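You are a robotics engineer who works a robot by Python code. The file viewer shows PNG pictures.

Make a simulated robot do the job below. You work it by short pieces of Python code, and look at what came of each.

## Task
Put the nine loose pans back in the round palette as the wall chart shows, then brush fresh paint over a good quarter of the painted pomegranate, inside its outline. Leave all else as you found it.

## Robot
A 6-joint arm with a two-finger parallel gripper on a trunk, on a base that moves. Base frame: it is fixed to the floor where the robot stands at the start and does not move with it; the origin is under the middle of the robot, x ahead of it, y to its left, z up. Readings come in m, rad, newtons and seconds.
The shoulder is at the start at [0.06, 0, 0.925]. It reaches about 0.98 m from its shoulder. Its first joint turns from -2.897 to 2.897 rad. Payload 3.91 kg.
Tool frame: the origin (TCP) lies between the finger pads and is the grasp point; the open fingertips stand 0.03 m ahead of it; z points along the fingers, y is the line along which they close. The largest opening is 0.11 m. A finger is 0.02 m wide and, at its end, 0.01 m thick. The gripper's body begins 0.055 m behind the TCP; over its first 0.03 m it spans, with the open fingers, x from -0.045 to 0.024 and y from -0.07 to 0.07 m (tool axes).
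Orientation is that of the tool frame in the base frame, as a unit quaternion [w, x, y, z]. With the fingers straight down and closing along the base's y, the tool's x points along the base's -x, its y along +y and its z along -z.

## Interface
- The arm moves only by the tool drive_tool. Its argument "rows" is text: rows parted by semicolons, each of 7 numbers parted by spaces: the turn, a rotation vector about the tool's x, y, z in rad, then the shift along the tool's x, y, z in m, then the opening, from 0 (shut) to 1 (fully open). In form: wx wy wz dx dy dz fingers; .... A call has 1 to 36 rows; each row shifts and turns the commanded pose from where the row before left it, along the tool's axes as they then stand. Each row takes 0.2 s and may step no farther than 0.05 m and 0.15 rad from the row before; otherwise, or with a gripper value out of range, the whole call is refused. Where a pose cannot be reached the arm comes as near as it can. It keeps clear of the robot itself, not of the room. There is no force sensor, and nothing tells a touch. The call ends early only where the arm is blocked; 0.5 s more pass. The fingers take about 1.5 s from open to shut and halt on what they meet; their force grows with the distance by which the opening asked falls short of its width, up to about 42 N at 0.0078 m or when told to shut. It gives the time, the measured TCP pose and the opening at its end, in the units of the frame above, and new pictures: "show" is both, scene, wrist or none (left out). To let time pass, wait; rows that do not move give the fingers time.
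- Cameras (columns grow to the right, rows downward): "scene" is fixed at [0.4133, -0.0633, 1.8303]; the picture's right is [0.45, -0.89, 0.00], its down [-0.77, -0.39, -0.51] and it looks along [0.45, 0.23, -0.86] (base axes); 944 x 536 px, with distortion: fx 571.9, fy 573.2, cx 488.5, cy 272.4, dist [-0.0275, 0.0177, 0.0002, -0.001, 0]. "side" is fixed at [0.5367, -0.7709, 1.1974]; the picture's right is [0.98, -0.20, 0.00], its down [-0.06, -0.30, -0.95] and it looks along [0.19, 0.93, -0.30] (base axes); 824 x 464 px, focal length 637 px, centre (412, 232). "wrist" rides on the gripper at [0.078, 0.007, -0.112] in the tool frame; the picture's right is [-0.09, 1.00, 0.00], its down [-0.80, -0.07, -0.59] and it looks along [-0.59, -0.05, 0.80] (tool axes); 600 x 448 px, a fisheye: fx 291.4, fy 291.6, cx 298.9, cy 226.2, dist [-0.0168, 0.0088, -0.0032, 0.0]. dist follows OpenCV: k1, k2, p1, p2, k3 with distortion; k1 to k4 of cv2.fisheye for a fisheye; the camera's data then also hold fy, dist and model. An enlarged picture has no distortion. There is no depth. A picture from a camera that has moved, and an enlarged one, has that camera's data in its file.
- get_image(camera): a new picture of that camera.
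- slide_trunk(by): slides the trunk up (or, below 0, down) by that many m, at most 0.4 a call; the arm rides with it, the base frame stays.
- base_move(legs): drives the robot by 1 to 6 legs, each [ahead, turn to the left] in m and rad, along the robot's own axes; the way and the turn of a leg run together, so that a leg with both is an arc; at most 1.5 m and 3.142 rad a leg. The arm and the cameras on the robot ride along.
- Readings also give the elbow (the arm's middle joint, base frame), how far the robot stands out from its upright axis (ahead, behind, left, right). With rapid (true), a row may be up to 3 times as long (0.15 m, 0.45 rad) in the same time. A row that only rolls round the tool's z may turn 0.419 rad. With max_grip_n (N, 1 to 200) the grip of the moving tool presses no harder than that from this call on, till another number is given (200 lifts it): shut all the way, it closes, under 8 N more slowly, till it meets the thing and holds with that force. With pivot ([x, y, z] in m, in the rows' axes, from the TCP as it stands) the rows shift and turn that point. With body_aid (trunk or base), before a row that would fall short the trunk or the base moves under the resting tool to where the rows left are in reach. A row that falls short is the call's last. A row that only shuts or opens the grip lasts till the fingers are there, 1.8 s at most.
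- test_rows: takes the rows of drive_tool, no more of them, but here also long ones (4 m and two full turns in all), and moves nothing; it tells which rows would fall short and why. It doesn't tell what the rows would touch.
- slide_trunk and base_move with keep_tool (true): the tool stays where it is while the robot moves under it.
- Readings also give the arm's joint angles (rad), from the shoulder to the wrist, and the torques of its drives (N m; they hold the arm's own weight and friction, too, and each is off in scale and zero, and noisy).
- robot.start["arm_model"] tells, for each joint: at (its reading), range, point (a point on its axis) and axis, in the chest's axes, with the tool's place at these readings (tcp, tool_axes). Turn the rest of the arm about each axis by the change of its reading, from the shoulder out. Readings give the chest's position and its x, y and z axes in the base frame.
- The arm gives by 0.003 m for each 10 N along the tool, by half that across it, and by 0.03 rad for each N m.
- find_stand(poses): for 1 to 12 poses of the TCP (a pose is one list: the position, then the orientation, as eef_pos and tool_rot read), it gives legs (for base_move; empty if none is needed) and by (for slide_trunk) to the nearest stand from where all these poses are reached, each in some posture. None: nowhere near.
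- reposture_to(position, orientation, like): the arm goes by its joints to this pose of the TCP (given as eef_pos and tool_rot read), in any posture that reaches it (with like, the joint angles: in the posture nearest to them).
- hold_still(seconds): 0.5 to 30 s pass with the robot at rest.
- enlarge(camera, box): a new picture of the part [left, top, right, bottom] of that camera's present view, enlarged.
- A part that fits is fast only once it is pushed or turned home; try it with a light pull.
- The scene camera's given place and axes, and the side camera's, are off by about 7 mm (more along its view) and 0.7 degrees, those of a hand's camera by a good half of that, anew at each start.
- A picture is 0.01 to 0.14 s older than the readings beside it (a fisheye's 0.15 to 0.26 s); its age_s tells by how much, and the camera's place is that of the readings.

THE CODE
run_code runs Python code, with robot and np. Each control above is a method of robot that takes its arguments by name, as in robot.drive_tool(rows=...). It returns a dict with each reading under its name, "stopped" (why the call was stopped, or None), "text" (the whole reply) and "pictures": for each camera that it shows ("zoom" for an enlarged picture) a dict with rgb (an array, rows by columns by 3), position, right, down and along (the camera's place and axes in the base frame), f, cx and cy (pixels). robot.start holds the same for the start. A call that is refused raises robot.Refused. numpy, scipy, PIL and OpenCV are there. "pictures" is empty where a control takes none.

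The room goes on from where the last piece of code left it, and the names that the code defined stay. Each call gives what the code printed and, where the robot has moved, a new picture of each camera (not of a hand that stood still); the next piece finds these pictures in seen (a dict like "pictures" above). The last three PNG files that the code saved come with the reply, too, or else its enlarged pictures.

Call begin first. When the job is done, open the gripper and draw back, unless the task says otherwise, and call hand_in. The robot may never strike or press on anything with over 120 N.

Request:
begin()

```text
The code runs in /workdir/runs/start0.
time: 0.0
eef_pos: [0.4603, -0.2141, 0.9919]
tool_rot: [0.0, 0.0, 1.0, -0.001]
opening: 0.1101
joint angles: [0.494, 0.159, 0.0, 1.831, 0.0, 1.152, -0.494]
joint torques: [-0.22, -14.29, 0.76, -7.13, 0.02, -0.01, -0.15]
elbow: [0.148, -0.0511, 1.3142]
trunk travel left (down, up): [-0.35, 0.26]
robot x, y, heading: [-0.0033, -0.0013, 0.005]
stands out: [0.514, 0.26, 0.263, 0.285]
chest position: [-0.0, 0.0006, 0.9247]
chest axes: [[1.0, 0.0, -0.0001], [0.0, 1.0, 0.0], [0.0001, 0.0, 1.0]]
at 0 s; pictures: scene, wrist, side
```

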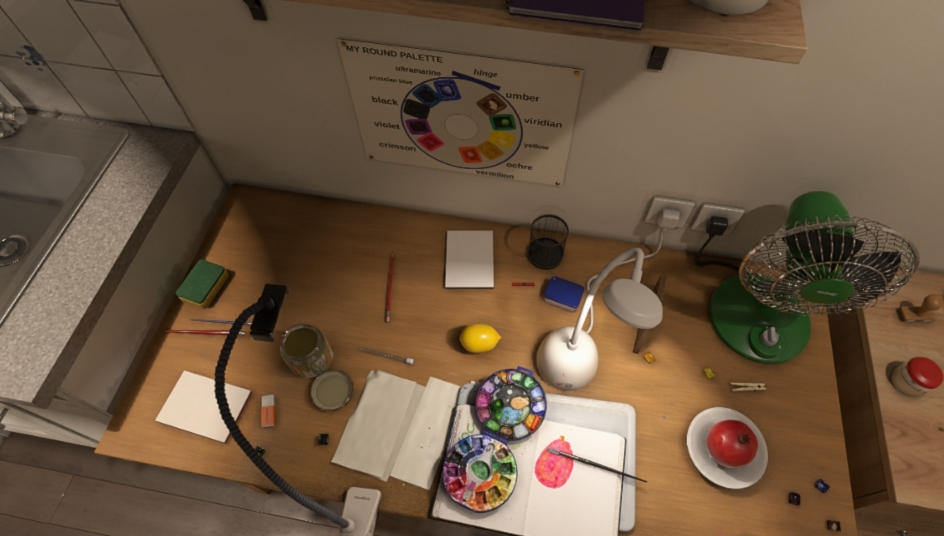

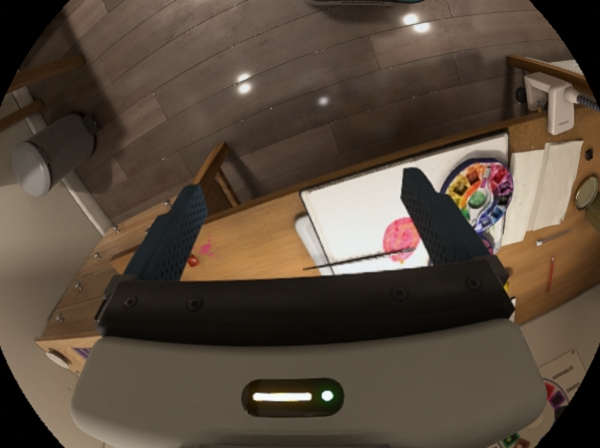

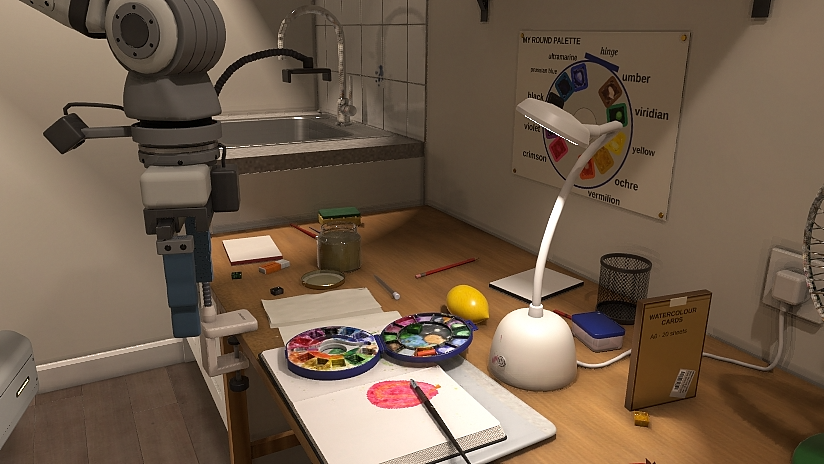

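```python
print(robot.start.keys())
print(robot.start['arm_model'])
for k,v in robot.start['pictures'].items():
    print(k,{a:b for a,b in v.items() if a!='rgb'})
r=robot.enlarge(camera='scene',box=[330,30,600,190])
print({a:b for a,b in r['pictures']['zoom'].items() if a!='rgb'})
r=robot.enlarge(camera='scene',box=[420,355,600,525])
r=robot.enlarge(camera='side',box=[270,295,490,395])
```

```text
dict_keys(['stopped', 'text', 'time', 'eef_pos', 'tool_rot', 'opening', 'joint angles', 'joint torques', 'elbow', 'trunk travel left (down, up)', 'robot x, y, heading', 'stands out', 'chest position', 'chest axes', 'pictures', 'arm_model'])
{'at': [0.4941, 0.15848, 0.0, 1.83102, 0.0, 1.15209, -0.4941], 'range': [[-2.86234, 2.86234], [-1.46608, 2.05949], [0.0, 0.0], [0.03491, 2.56563], [-2.86234, 2.86234], [-2.00713, 2.00713], [-3.00197, 3.00197]], 'point': [[0.0599, 0.0, -0.1598], [0.0599, 0.0, 0.0002], [0.0766, -0.009, 0.1187], [0.1483, -0.0476, 0.3892], [0.2571, -0.1062, 0.3756], [0.4595, -0.2152, 0.2733], [0.4595, -0.2152, 0.2033]], 'axis': [[0.0001, 0.0, -1.0], [0.4742, 0.8804, 0.0], [0.0, 0.0, 0.0], [0.4742, 0.8804, 0.0], [0.8044, -0.4332, -0.4065], [0.4742, 0.8804, 0.0], [0.0001, 0.0, -1.0]], 'slides': [False, False, False, False, False, False, False], 'tcp': [0.4595, -0.2152, 0.0683], 'tool_axes': [[-1.0, 0.0, -0.0001], [0.0, 1.0, 0.0], [0.0001, 0.0, -1.0]]}
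scene {'position': array([ 0.4133, -0.0633,  1.8303]), 'right': array([ 0.4485, -0.8938,  0.    ]), 'down': array([-0.7713, -0.387 , -0.5053]), 'along': array([ 0.4516,  0.2266, -0.8629]), 'f': 571.9, 'cx': 488.5, 'cy': 272.4, 'fy': 573.2, 'dist': array([-0.0275,  0.0177,  0.0002, -0.001 ,  0.    ]), 'model': 'radial', 'age_s': 0.026}
wrist {'position': array([ 0.3817, -0.2091,  1.1057]), 'right': array([ 8.810e-02,  9.961e-01, -5.000e-04]), 'down': array([ 0.8017, -0.0707,  0.5934]), 'along': array([ 0.5911, -0.0526, -0.8049]), 'f': 291.4, 'cx': 298.9, 'cy': 226.2, 'fy': 291.6, 'dist': array([-0.0168,  0.0088, -0.0032,  0.    ]), 'model': 'fisheye', 'age_s': 0.208}
side {'position': array([ 0.5367, -0.7709,  1.1974]), 'right': array([ 0.9798, -0.2   ,  0.    ]), 'down': array([-0.0604, -0.2958, -0.9533]), 'along': array([ 0.1907,  0.9341, -0.3019]), 'f': 637.4, 'cx': 412.0, 'cy': 232.0, 'age_s': 0.038}
{'position': array([ 0.4133, -0.0633,  1.8303]), 'right': array([ 0.4485, -0.8938,  0.    ]), 'down': array([-0.7713, -0.387 , -0.5053]), 'along': array([ 0.4516,  0.2266, -0.8629]), 'f': 1902.5, 'cx': 550.0, 'cy': 809.3, 'age_s': 0.026}
at 0 s; pictures: 002_zoom.png, 003_zoom.png, 004_zoom.png
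```

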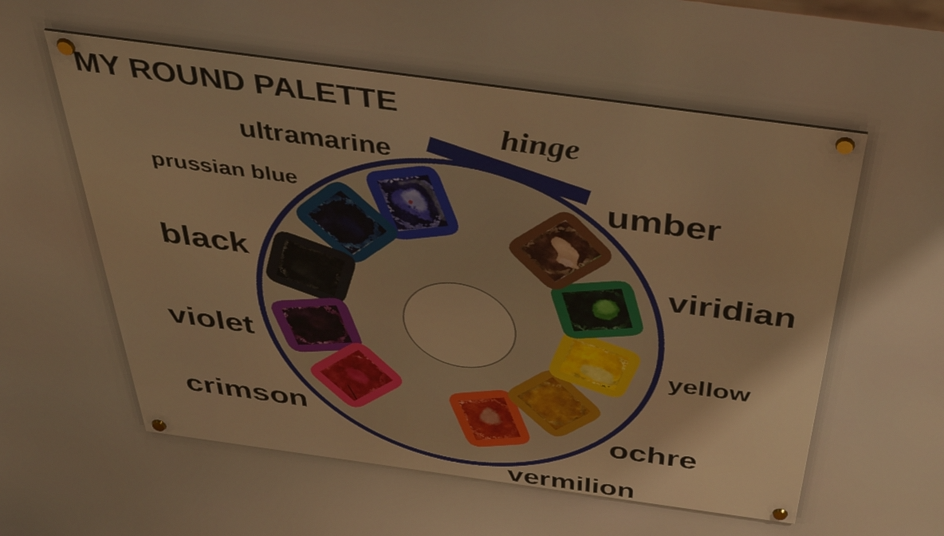

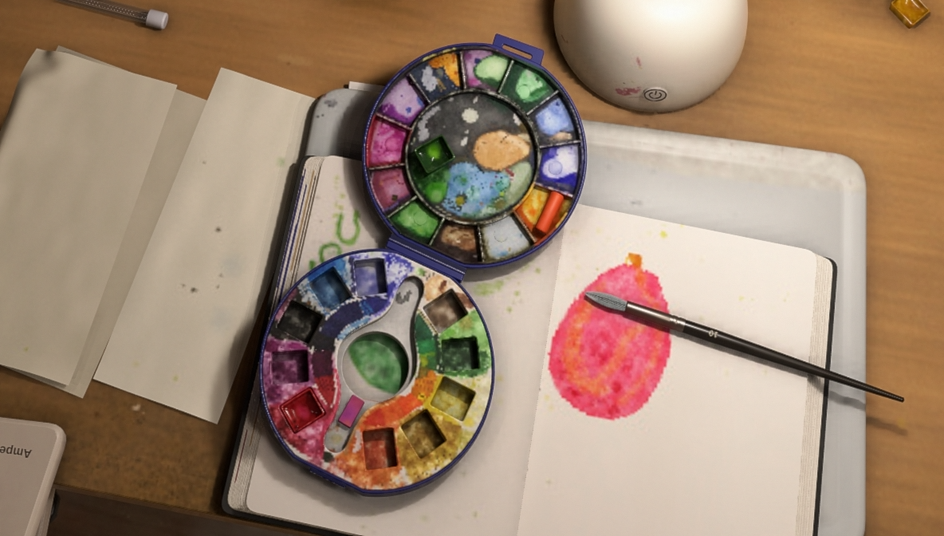

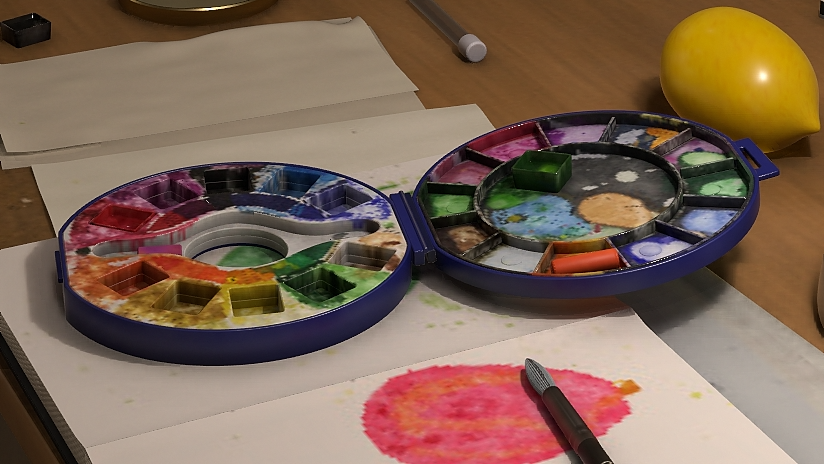

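```python
from PIL import Image
import cv2
def zoom(cam,box,name=None):
    r=robot.enlarge(camera=cam,box=box); p=r['pictures']['zoom']
    if name: Image.fromarray(p['rgb']).save(name)
    return p
z1=zoom('scene',[750,446,910,536])
z2=zoom('scene',[620,320,780,410])
z3=zoom('scene',[220,390,380,480])
```

```text
at 0 s; pictures: 005_zoom.png, 006_zoom.png, 007_zoom.png
```

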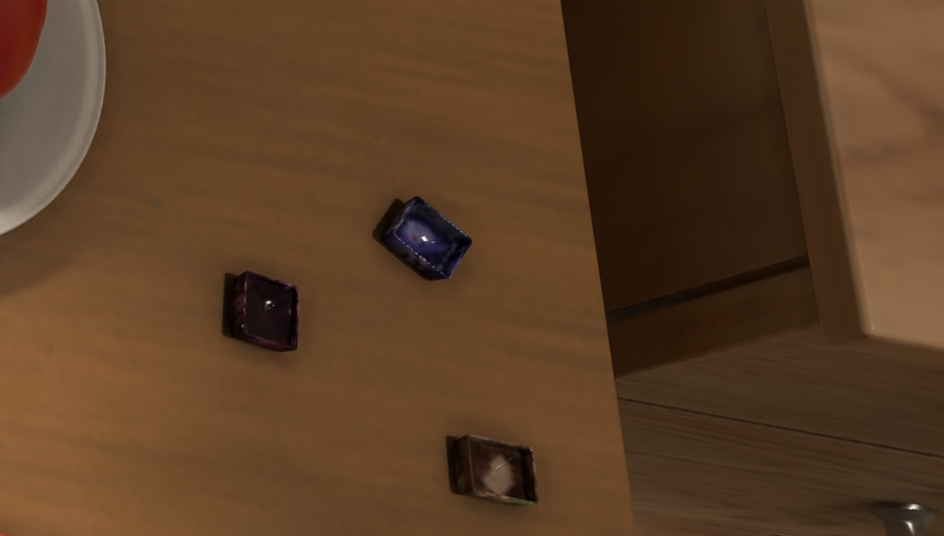

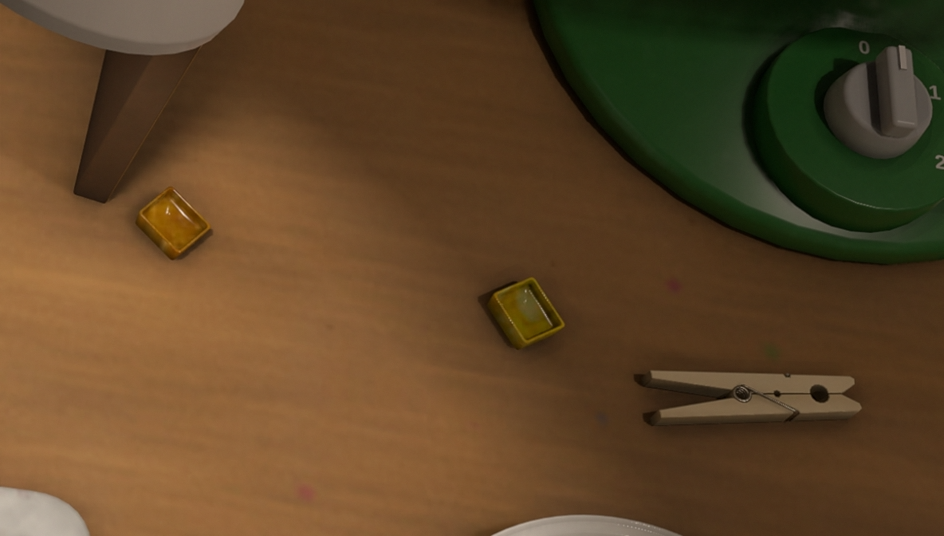

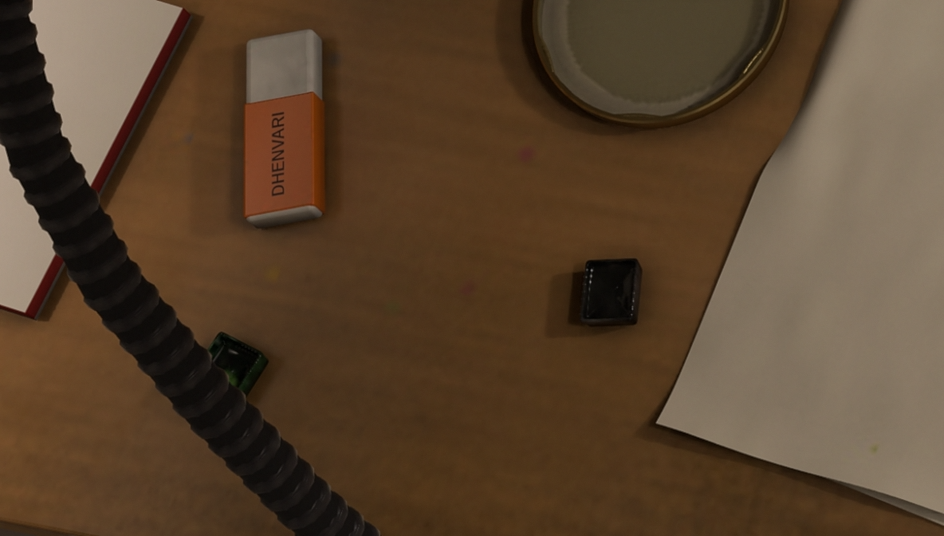

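```python
z4=zoom('scene',[150,240,450,420])
z5=zoom('wrist',[130,170,330,320])
z6=zoom('side',[200,190,420,320])
```

```text
at 0 s; pictures: 008_zoom.png, 009_zoom.png, 010_zoom.png
```

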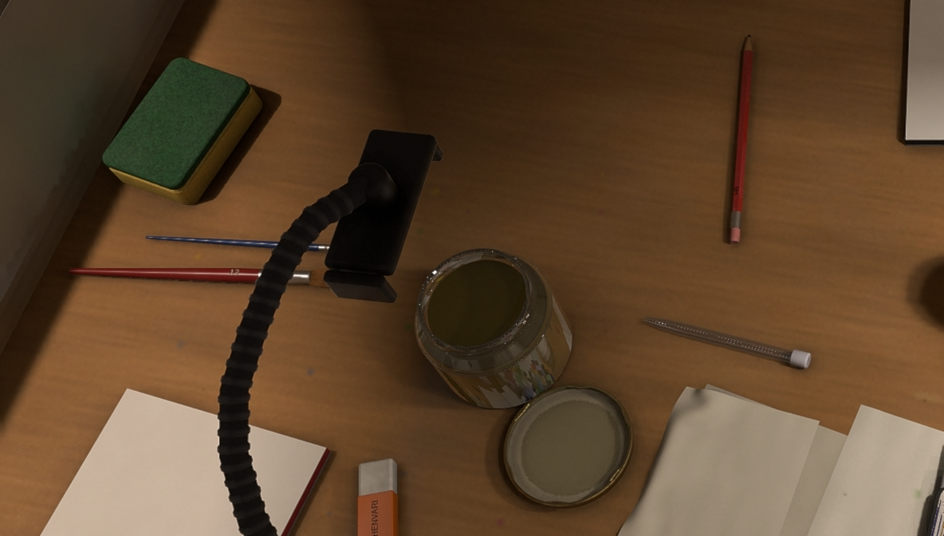

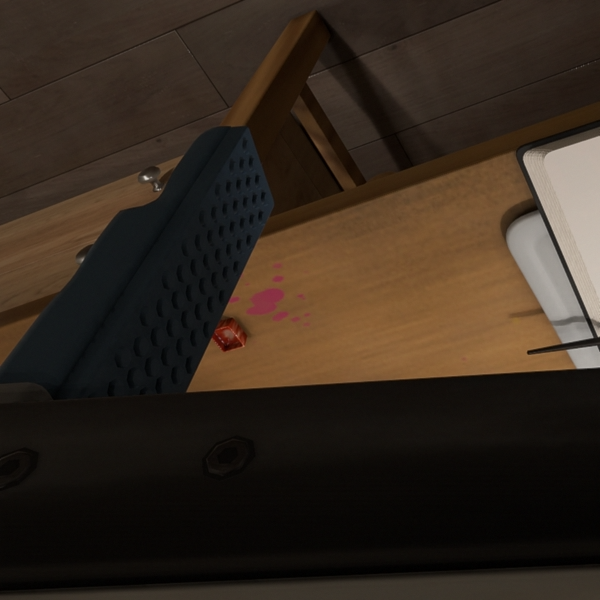

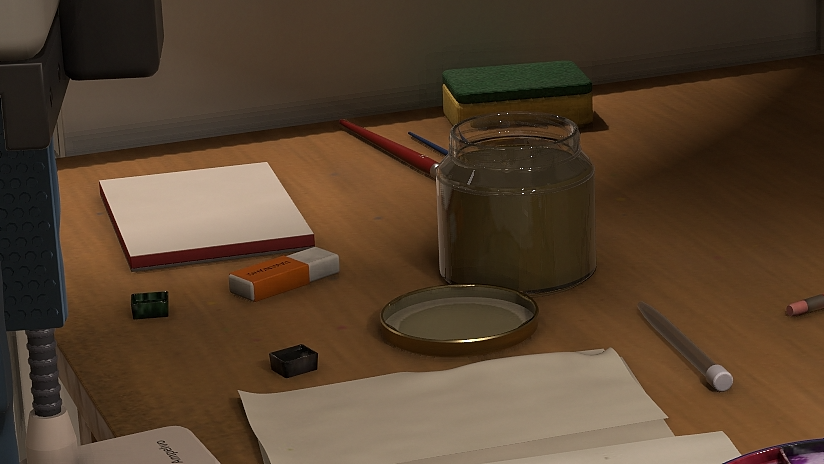

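```python
from scipy.spatial.transform import Rotation as Rot
np.set_printoptions(precision=4,suppress=True,linewidth=150)
def camR(p): return np.array([p['right'],p['down'],p['along']],float).T
def ray(p,u,v):
    fx=p['f'];fy=p.get('fy',fx)
    K=np.array([[fx,0,p['cx']],[0,fy,p['cy']],[0,0,1.]])
    pt=np.array([[[u,v]]],float)
    m=p.get('model')
    if m=='fisheye':
        x,y=cv2.fisheye.undistortPoints(pt,K,np.array(p['dist'],float))[0,0]
    elif m=='radial':
        x,y=cv2.undistortPoints(pt,K,np.array(p['dist'],float))[0,0]
    else: x,y=(u-p['cx'])/fx,(v-p['cy'])/fy
    d=camR(p)@np.array([x,y,1.]); return np.array(p['position'],float),d/np.linalg.norm(d)
def proj(p,P):
    P=np.atleast_2d(P).astype(float)
    Q=(P-p['position'])@camR(p)
    fx=p['f'];fy=p.get('fy',fx)
    K=np.array([[fx,0,p['cx']],[0,fy,p['cy']],[0,0,1.]])
    m=p.get('model')
    if m=='fisheye':
        uv=cv2.fisheye.projectPoints(Q.reshape(-1,1,3),np.zeros(3),np.zeros(3),K,np.array(p['dist'],float))[0].reshape(-1,2)
    elif m=='radial':
        uv=cv2.projectPoints(Q.reshape(-1,1,3),np.zeros(3),np.zeros(3),K,np.array(p['dist'],float))[0].reshape(-1,2)
    else: uv=np.c_[fx*Q[:,0]/Q[:,2]+p['cx'],fy*Q[:,1]/Q[:,2]+p['cy']]
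    return uv
def onz(p,u,v,z):
    o,d=ray(p,u,v); return o+d*(z-o[2])/d[2]
def tri(*obs):
    A=np.zeros((3,3));b=np.zeros(3);L=[]
    for p,u,v in obs:
        o,d=ray(p,u,v);M=np.eye(3)-np.outer(d,d);A+=M;b+=M@o;L.append((o,M))
    X=np.linalg.solve(A,b)
    return X,np.array([np.linalg.norm(M@(X-o)) for o,M in L])
S0=robot.start['pictures']['scene'];D0=robot.start['pictures']['side'];W0=robot.start['pictures']['wrist']
print('black',tri((z3,611,290),(z6,294,354)))
print('dkgreen',tri((z3,236,360),(z6,150,298)))
print('ochre',tri((z2,175,220),(D0,641,416)))
print('pencil eraser',tri((z4,735,238),(z6,792,310)))
print('pen cap',tri((z4,802,359),(z6,720,379)))
print('jar top',tri((z4,478,301),(z6,515,128)))
zp=zoom('scene',[420,355,600,525]);zs=zoom('side',[270,295,490,395])
print('crimson',tri((zp,302,409),(zs,125,217)))
print('green',tri((zp,433,153),(zs,542,160)))
print('brush tip',tri((zp,585,295),(zs,527,359)))
print('stem',tri((zp,634,260),(zs,628,387)))
print('lamp head',tri((S0,633,300),(D0,552,118)))
print('phone holder',tri((S0,268,312),(D0,306,72)))
print('clamp',tri((S0,362,495),(D0,240,316)))
```

```text
black (array([0.514 , 0.3359, 0.7465]), array([0.0033, 0.0033]))
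dkgreen (array([0.44  , 0.4283, 0.7481]), array([0.0057, 0.0057]))
ochre (array([ 0.9504, -0.1601,  0.7438]), array([0.0007, 0.0007]))
pencil eraser (array([0.7801, 0.36  , 0.7408]), array([0.0038, 0.0038]))
pen cap (array([0.7233, 0.2704, 0.7424]), array([0.0029, 0.0029]))
jar top (array([0.64  , 0.4507, 0.8255]), array([0.0031, 0.0031]))
crimson (array([0.5511, 0.0707, 0.7714]), array([0.0021, 0.0021]))
green (array([0.7138, 0.0687, 0.7806]), array([0.0017, 0.0017]))
brush tip (array([ 0.6839, -0.0459,  0.7611]), array([0.0009, 0.0009]))
stem (array([ 0.7164, -0.0636,  0.7566]), array([0.0013, 0.0013]))
lamp head (array([ 0.8447, -0.0779,  1.1017]), array([0.0019, 0.0019]))
phone holder (array([0.5859, 0.3618, 1.1299]), array([0.0026, 0.0026]))
clamp (array([0.4587, 0.2138, 0.7547]), array([0.0067, 0.0067]))
at 0 s; pictures: 011_zoom.png, 012_zoom.png
```

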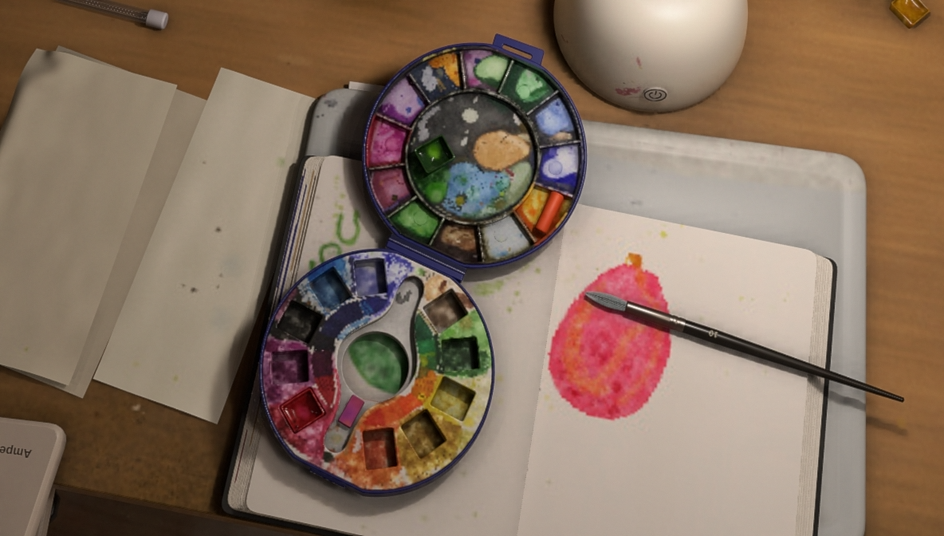

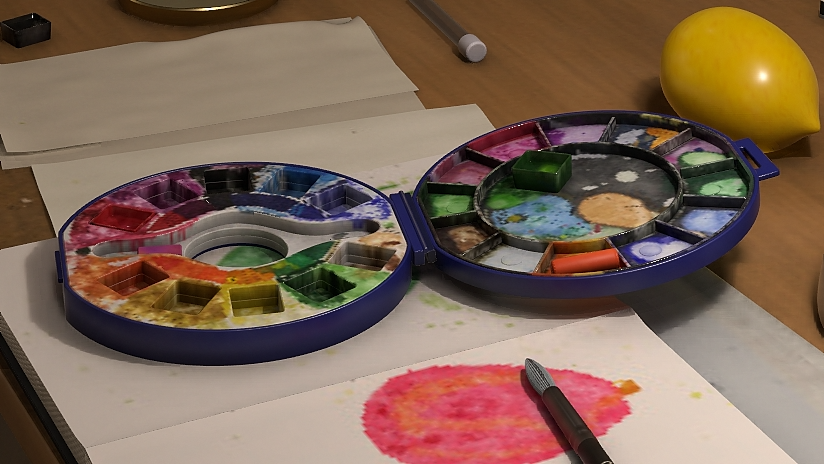

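```python
def ortho(p,x0,x1,y0,y1,z,res,grid=None):
    # picture: up = +x, left = +y
    xs=np.arange(x1,x0,-res);ys=np.arange(y1,y0,-res)
    X,Y=np.meshgrid(xs,ys,indexing='ij')
    P=np.c_[X.ravel(),Y.ravel(),np.full(X.size,z)]
    uv=proj(p,P).astype(np.float32)
    im=cv2.remap(np.ascontiguousarray(p['rgb']),uv[:,0].reshape(X.shape),uv[:,1].reshape(X.shape),cv2.INTER_CUBIC)
    if grid:
        for x in np.arange(np.ceil(x0/grid)*grid,x1,grid):
            r=int(round((x1-x)/res));cv2.line(im,(0,r),(im.shape[1],r),(0,255,255),1);cv2.putText(im,'%.2f'%x,(2,r-2),0,0.4,(255,255,255),1)
        for y in np.arange(np.ceil(y0/grid)*grid,y1,grid):
            c=int(round((y1-y)/res));cv2.line(im,(c,0),(c,im.shape[0]),(0,255,255),1);cv2.putText(im,'%.2f'%y,(c+2,12),0,0.4,(255,255,255),1)
    return im
def save(im,n): Image.fromarray(np.ascontiguousarray(im)).save(n)
def bright(im,g=0.7): return (255*(im/255.)**g).astype(np.uint8)
save(bright(ortho(S0,0.2,1.4,-0.9,0.9,0.74,0.0014,0.1)),'o.png')
for n,u,v in [('ultra',821,485),('violet',794,498),('umber',833,524),('yellow',710,373),('ochre',650,357)]:
    print(n,onz(S0,u,v,0.745))
print('verm',onz(W0,193,261,0.745))
```

```text
ultra [ 0.853  -0.5211  0.745 ]
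violet [ 0.8084 -0.4813  0.745 ]
umber [ 0.7955 -0.5525  0.745 ]
yellow [ 0.9722 -0.2797  0.745 ]
ochre [ 0.9509 -0.1605  0.745 ]
verm [ 0.7069 -0.4281  0.745 ]
at 0 s; pictures: o.png
```

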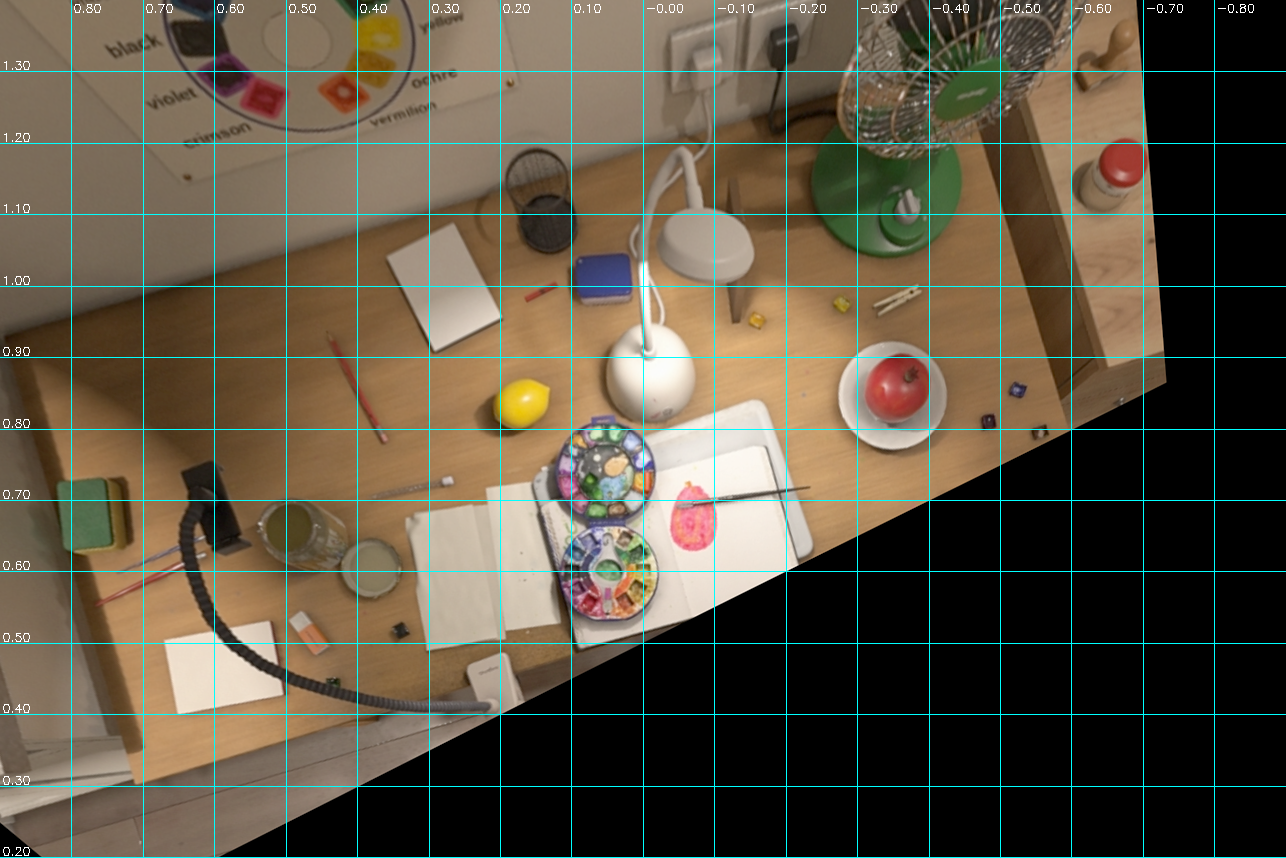

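```python
R0=np.diag([-1.,1,-1])
def Rz(a): return Rot.from_euler('z',a).as_matrix()
def down(yaw_deg): return Rz(np.radians(yaw_deg))@R0
def q2R(q): return Rot.from_quat([q[1],q[2],q[3],q[0]]).as_matrix()
def R2q(R):
    q=Rot.from_matrix(R).as_quat(); return [q[3],q[0],q[1],q[2]]
ST={'r':robot.start,'g':1.0}
ST['cp']=np.array(robot.start['eef_pos']);ST['cR']=q2R(robot.start['tool_rot'])
def pose(r=None):
    r=r or ST['r']; return np.array(r['eef_pos'],float),q2R(r['tool_rot'])
def mkrows(p0,Ra,p1,Rb,g,step=0.04,rstep=0.13):
    rv=Rot.from_matrix(Ra.T@Rb).as_rotvec()
    n=max(1,int(np.ceil(np.linalg.norm(p1-p0)/step)),int(np.ceil(np.linalg.norm(rv)/rstep)))
    rows=[];R=Ra.copy()
    for i in range(n):
        d=R.T@((p1-p0)/n)
        rows.append(list(rv/n)+list(d)+[g]); R=R@Rot.from_rotvec(rv/n).as_matrix()
    return rows
def fmt(rows): return '; '.join(' '.join('%.6f'%x for x in r) for r in rows)
def drive(rows,**kw):
    for i in range(0,len(rows),36):
        r=robot.drive_tool(rows=fmt(rows[i:i+36]),**kw); ST['r']=r
        if r['stopped']:
            print('STOPPED',r['stopped'],r['text']); raise RuntimeError('stopped')
    ST['g']=rows[-1][6]
    return r
def goto(p,R=None,g=None,step=0.04,rstep=0.13,**kw):
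    p0,Ra=pose(); R=Ra if R is None else R; g=ST['g'] if g is None else g
    p=np.array(p,float)
    r=drive(mkrows(p0,Ra,p,R,g,step,rstep),**kw)
    p1,R1=pose()
    return p1-p,Rot.from_matrix(R1@R.T).as_rotvec()
print(goto([0.55,-0.38,1.08],down(15)))
print(ST['r']['text'])
print(ST['r']['eef_pos'],ST['r']['tool_rot'])
```

```text
(array([-0.0005, -0.0023,  0.0006]), array([0.0057, 0.0028, 0.003 ]))
time: 1.7
eef_pos: [0.5495, -0.3823, 1.0806]
tool_rot: [-0.001, -0.132, 0.991, 0.003]
opening: 0.1101
joint angles: [0.663, 0.588, 0.0, 0.951, 0.003, 1.607, -0.929]
joint torques: [-0.35, -23.45, 0.16, -7.23, -0.06, -0.03, -0.03]
elbow: [0.2604, -0.1532, 1.239]
joints allow a turn about the tool's z of: [3.84, -2.094]
trunk travel left (down, up): [-0.35, 0.26]
robot x, y, heading: [-0.0033, -0.0013, 0.005]
stands out: [0.605, 0.26, 0.263, 0.453]
chest position: [-0.0, 0.0006, 0.9247]
chest axes: [[1.0, 0.0001, -0.0001], [-0.0001, 1.0, -0.0001], [0.0001, 0.0001, 1.0]]
[0.5495, -0.3823, 1.0806] [-0.001, -0.132, 0.991, 0.003]
at 2 s; pictures: scene, wrist, side
```

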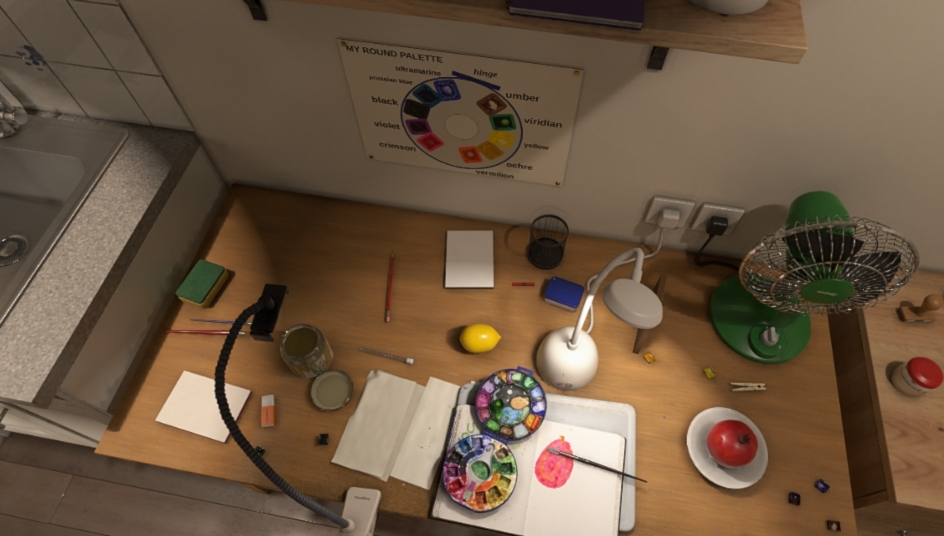

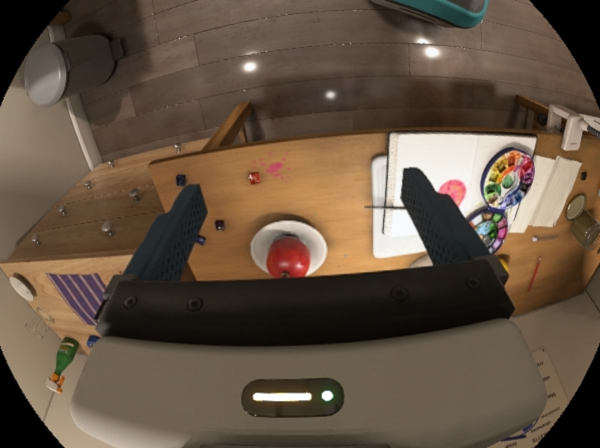

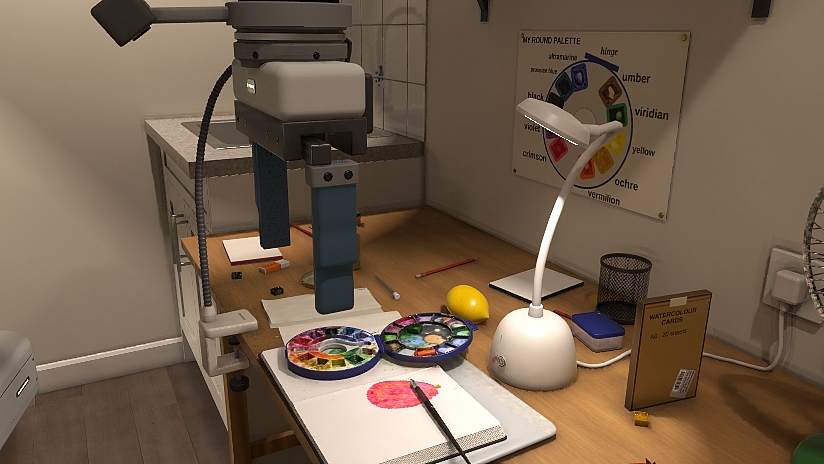

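```python
W1=seen['wrist']
zw=zoom('wrist',[160,150,280,260])
print('corner pan',onz(W1,181,180,0.745),'verm',onz(W1,254,178,0.745),'violet',onz(W1,220,225,0.745))
for i in range(2):
    r=drive([[0,0,0,0,0,0,1]]);print(r['eef_pos'],r['tool_rot'],r['joint angles'])
for i in range(3):
    print(goto([0.55,-0.38,1.08],down(15)))
D1=seen['side']
zg=zoom('side',[150,50,330,380])
zsg=zoom('scene',[190,270,400,536])
```

```text
corner pan [ 0.73   -0.5641  0.745 ] verm [ 0.7075 -0.4302  0.745 ] violet [ 0.819  -0.4875  0.745 ]
[0.5493, -0.3823, 1.0806] [-0.001, -0.132, 0.991, 0.003] [0.663, 0.586, 0.0, 0.955, 0.002, 1.604, -0.927]
[0.5494, -0.3823, 1.0805] [-0.001, -0.132, 0.991, 0.003] [0.663, 0.586, 0.0, 0.955, 0.002, 1.604, -0.927]
(array([-0.0006,  0.0002, -0.0005]), array([-0.002 , -0.0003,  0.0011]))
(array([ 0.0006, -0.0002,  0.0008]), array([-0.002 , -0.0003,  0.0011]))
(array([-0.0002,  0.0001,  0.001 ]), array([-0.002 , -0.0003, -0.0071]))
at 4 s; pictures: scene, wrist, side, 015_zoom.png, 021_zoom.png, 022_zoom.png
```

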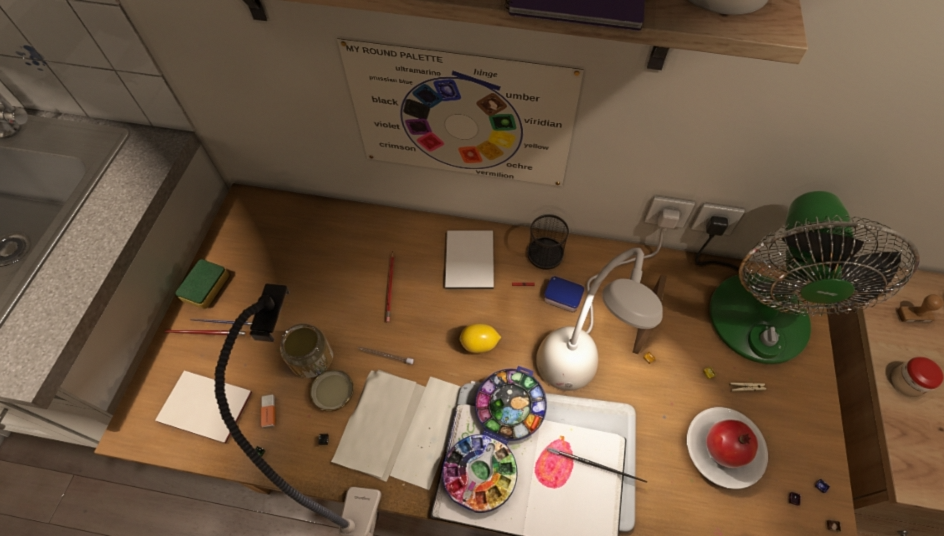

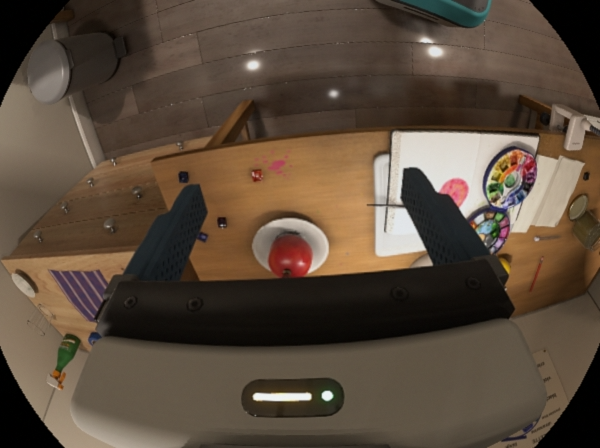

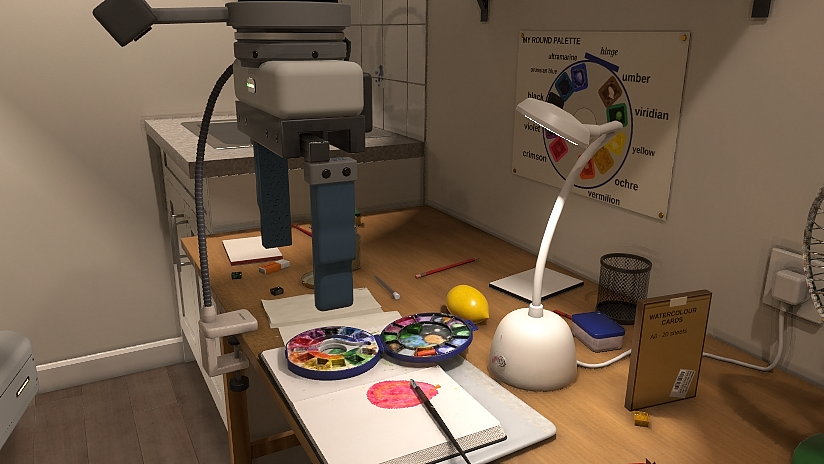

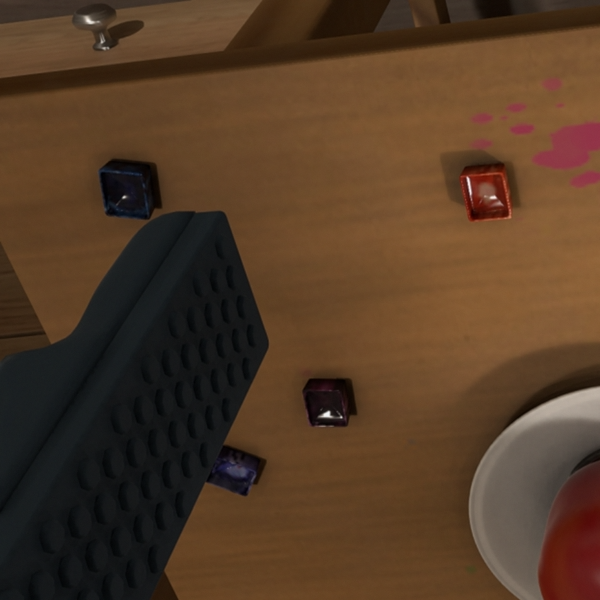

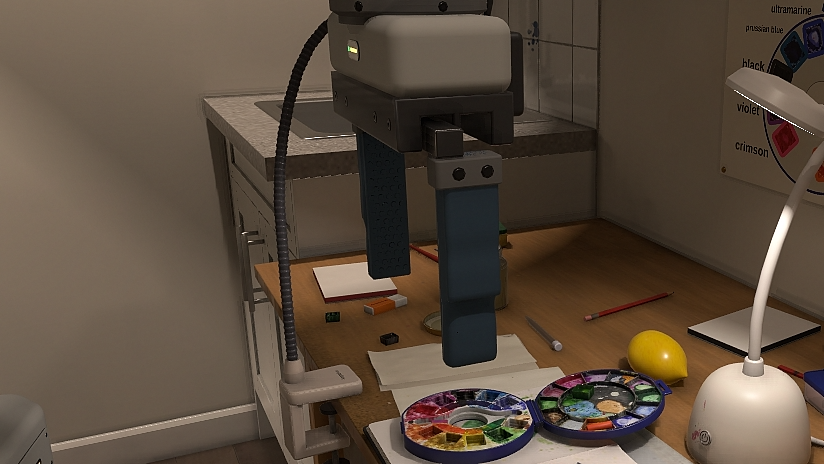

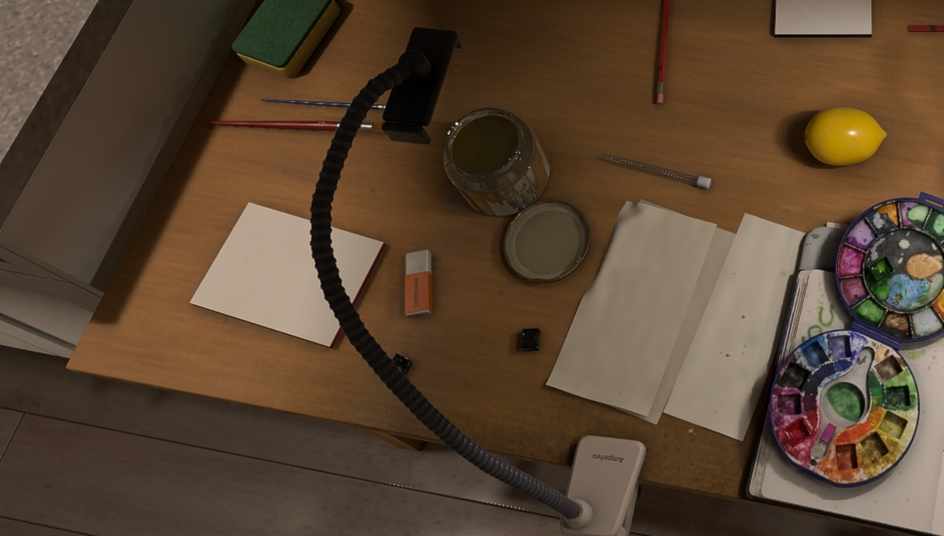

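```python
def curve_match(pa,ptsa,pb,ptsb):
    ptsb=np.array(ptsb,float);t=np.linspace(0,len(ptsb)-1,400)
    B=np.c_[np.interp(t,range(len(ptsb)),ptsb[:,0]),np.interp(t,range(len(ptsb)),ptsb[:,1])]
    out=[]
    for u,v in ptsa:
        res=[tri((pa,u,v),(pb,*b)) for b in B]
        e=np.array([r[1][0] for r in res]);i=e.argmin();out.append(res[i][0]);print((u,v),res[i][0],round(e[i],4),B[i])
    return np.array(out)
sg=[(577,514),(520,482),(460,440),(400,385),(355,330),(328,275),(321,220),(332,165),(355,115),(385,80),(412,65)]
dg=[(208,308),(203,260),(200,210),(200,160),(205,120),(216,88),(232,68),(255,56),(280,51),(298,55),(308,62)]
GN=curve_match(zsg,sg,D0,dg)
for a,b in [((266,287),(328,70)),((265,338),(285,72))]:
    print(tri((S0,*a),(D0,*b)))
ls=[(574,343),(580,320),(590,295),(603,273),(620,259),(638,253)]
ld=[(536,310),(540,270),(550,225),(566,185),(590,150),(617,126)]
LN=curve_match(S0,ls,D0,ld)
print('lamp head far', tri((S0,634,285),(D0,585,128)))
print('card box top', tri((S0,650,300),(D0,643,303)), tri((S0,664,277),(D0,708,291)), 'bottom',tri((S0,637,352),(D0,629,410)))
```

```text
(577, 514) [0.411  0.1717 0.9066] 0.0 [201.5639 236.0652]
(520, 482) [0.4105 0.2055 0.9613] 0.0 [200.     194.7118]
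(460, 440) [0.4142 0.2383 1.0206] 0.0001 [201.0401 151.6792]
(400, 385) [0.4243 0.2736 1.0729] 0.0001 [207.0401 114.0652]
(355, 330) [0.4379 0.3042 1.108 ] 0.0001 [215.5865  89.203 ]
(328, 275) [0.4567 0.3297 1.1309] 0.0001 [227.8296  73.213 ]
(321, 220) [0.4809 0.3475 1.1468] 0.0002 [242.7218  62.406 ]
(332, 165) [0.5116 0.3583 1.1584] 0.0001 [261.7043  54.6591]
(355, 115) [0.5442 0.3644 1.1635] 0.0001 [281.2632  51.2807]
(385, 80) [0.5748 0.3687 1.1548] 0.0 [299.9799  56.386 ]
(412, 65) [0.5907 0.3647 1.1464] 0.0032 [308.  62.]
(array([0.6209, 0.3889, 1.1301]), array([0.002, 0.002]))
(array([0.5516, 0.3402, 1.1318]), array([0.0037, 0.0037]))
(574, 343) [ 0.8662 -0.0151  0.8411] 0.0001 [536.802  301.9799]
(580, 320) [ 0.8747 -0.0118  0.9213] 0.0 [545.4135 245.6391]
(590, 295) [ 0.8915 -0.0132  0.9872] 0.0001 [560.9073 197.7318]
(603, 273) [ 0.9123 -0.02    1.0336] 0.0001 [580.9173 163.2456]
(620, 259) [ 0.9285 -0.0366  1.0653] 0.0001 [600.7594 140.4361]
(638, 253) [ 0.9368 -0.0584  1.0863] 0.0002 [617. 126.]
lamp head far (array([ 0.8845, -0.0728,  1.0858]), array([0.0032, 0.0032]))
card box top (array([ 0.981 , -0.108 ,  0.8758]), array([0.0131, 0.0131])) (array([ 1.0492, -0.1196,  0.8853]), array([0.0002, 0.0002])) bottom (array([ 0.9519, -0.1332,  0.7355]), array([0.0021, 0.0021]))
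at 4 s; pictures: none, as the robot has not moved
```

```python
for n,u,v,z in [('desk corner',149,163,0.735),('desk edge',385,134,0.735),('desk edge2',560,136,0.735),('right leg foot',247,103,0),('left leg foot',518,96,0),('wall base',85,140,0),('bin',115,50,0),('base corner',480,22,0.25)]:
    print(n,onz(W1,u,v,z))
goto([0.40,-0.10,1.10],down(0))
r=robot.base_move(legs=[[0,-0.89],[0.35,0],[0,1.16]]);ST['r']=r
print(r['text'])
```

```text
desk corner [ 0.7073 -0.6331  0.735 ]
desk edge [ 0.5902 -0.226   0.735 ]
desk edge2 [0.4637 0.1883 0.735 ]
right leg foot [ 0.7529 -0.554   0.    ]
left leg foot [0.3769 0.6817 0.    ]
wall base [ 0.9822 -1.4043  0.    ]
bin [ 0.5352 -1.1873  0.    ]
base corner [0.2045 0.1862 0.25  ]
time: 14.2
eef_pos: [0.638, -0.2783, 1.0993]
tool_rot: [0.002, -0.13, 0.991, 0.0]
opening: 0.1101
joint angles: [0.286, -0.14, 0.0, 1.871, 0.002, 1.407, -0.288]
joint torques: [-0.37, -8.02, 0.5, -7.6, -0.02, 0.03, -0.07]
elbow: [0.2655, -0.2689, 1.3262]
trunk travel left (down, up): [-0.35, 0.26]
robot x, y, heading: [0.2247, -0.2851, 0.258]
stands out: [0.447, 0.26, 0.263, 0.263]
chest position: [0.2264, -0.2847, 0.9247]
chest axes: [[0.9662, 0.2578, 0.0], [-0.2578, 0.9662, -0.0001], [-0.0001, 0.0, 1.0]]
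at 14 s; pictures: scene, wrist, side
```

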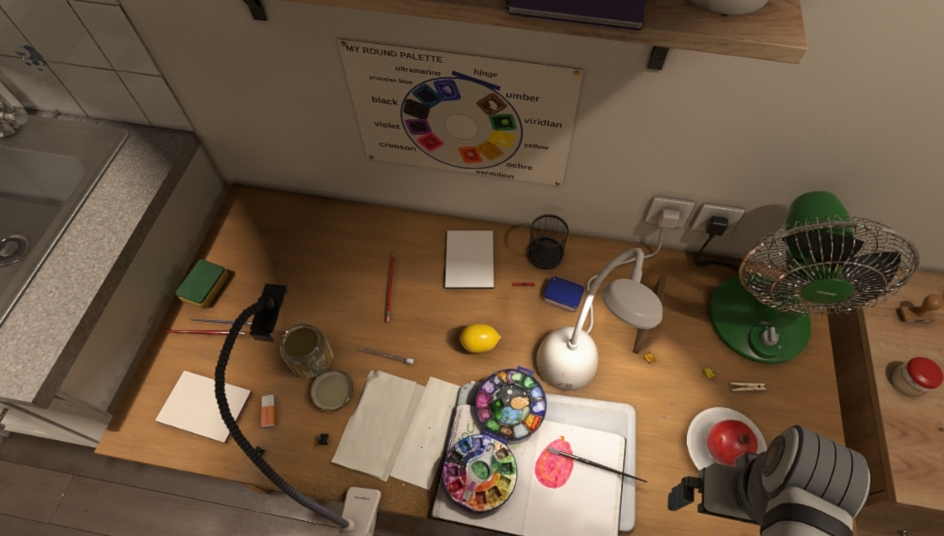

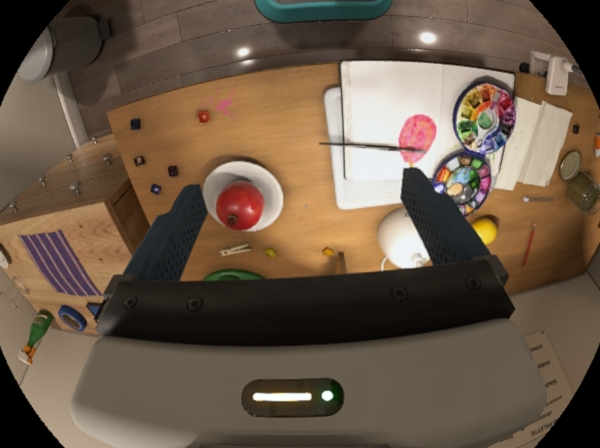

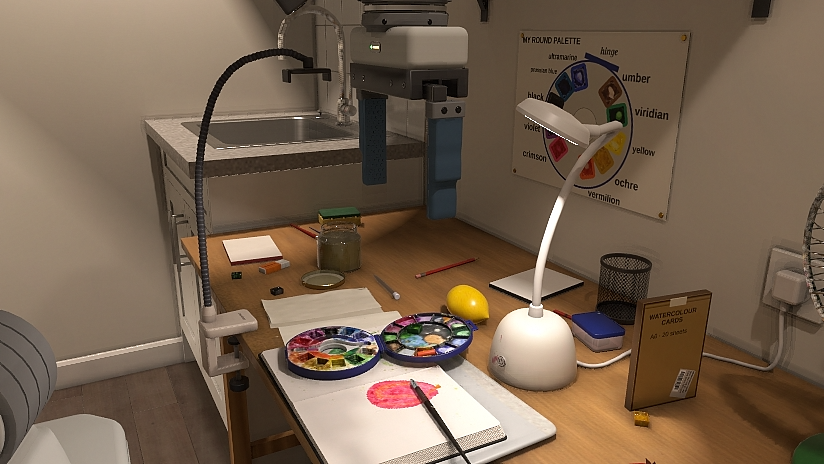

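```python
def sync():
    ST['cp'],ST['cR']=pose()
LOG=[]
def go(p,R=None,g=None,step=0.04,rstep=0.13,pad=0,**kw):
    R=ST['cR'] if R is None else R; g=ST['g'] if g is None else g
    p=np.array(p,float)
    rows=mkrows(ST['cp'],ST['cR'],p,R,g,step,rstep)+[[0,0,0,0,0,0,g]]*pad
    try:
        r=drive(rows,**kw)
    except RuntimeError:
        sync(); raise
    ST['cp'],ST['cR']=p.copy(),R.copy()
    p1,R1=pose()
    e=np.r_[(p1-p)*1000,Rot.from_matrix(R1@R.T).as_rotvec()*1000]
    LOG.append((p.copy(),R.copy(),e))
    return e.round(1)
sync()
print(go([0.61,-0.10,1.0],down(15)))
print(go([0.61,0.045,0.92],down(15)))
print(go([0.61,0.045,0.86],down(15),pad=2))
r=robot.get_image(camera='wrist');print(r.keys());print(r['text'])
w=r['pictures']['wrist'];print({a:b for a,b in w.items() if a!='rgb'})
c=proj(w,[0.59,0.045,0.771])[0];print(c)
zz=zoom('wrist',[int(c[0]-100),int(c[1]-100),int(c[0]+100),int(c[1]+100)]);print({a:b for a,b in zz.items() if a!='rgb'})
```

```text
[-0.3  0.3  0.4 -3.7 -2.5 -1.2]
[-0.4 -1.2  0.5  0.   0.   1.1]
[-0.3 -1.  -0.4  0.   0.   1.1]
dict_keys(['stopped', 'text', 'taken', 'pictures'])
taken
{'position': array([0.534 , 0.0296, 0.9716]), 'right': array([-0.1748,  0.9846,  0.0008]), 'down': array([0.7935, 0.1404, 0.5922]), 'along': array([ 0.583 ,  0.1042, -0.8057]), 'f': 291.4, 'cx': 298.9, 'cy': 226.2, 'fy': 291.6, 'dist': array([-0.0168,  0.0088, -0.0032,  0.    ]), 'model': 'fisheye', 'age_s': 0.203}
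[306.3147 123.4506]
{'position': array([0.534 , 0.0296, 0.9716]), 'right': array([-0.1748,  0.9846,  0.0008]), 'down': array([0.7935, 0.1404, 0.5922]), 'along': array([ 0.583 ,  0.1042, -0.8057]), 'f': 674.7, 'cx': 276.2, 'cy': 607.1, 'age_s': 0.203}
at 18 s; pictures: scene, wrist, side, 031_zoom.png
```

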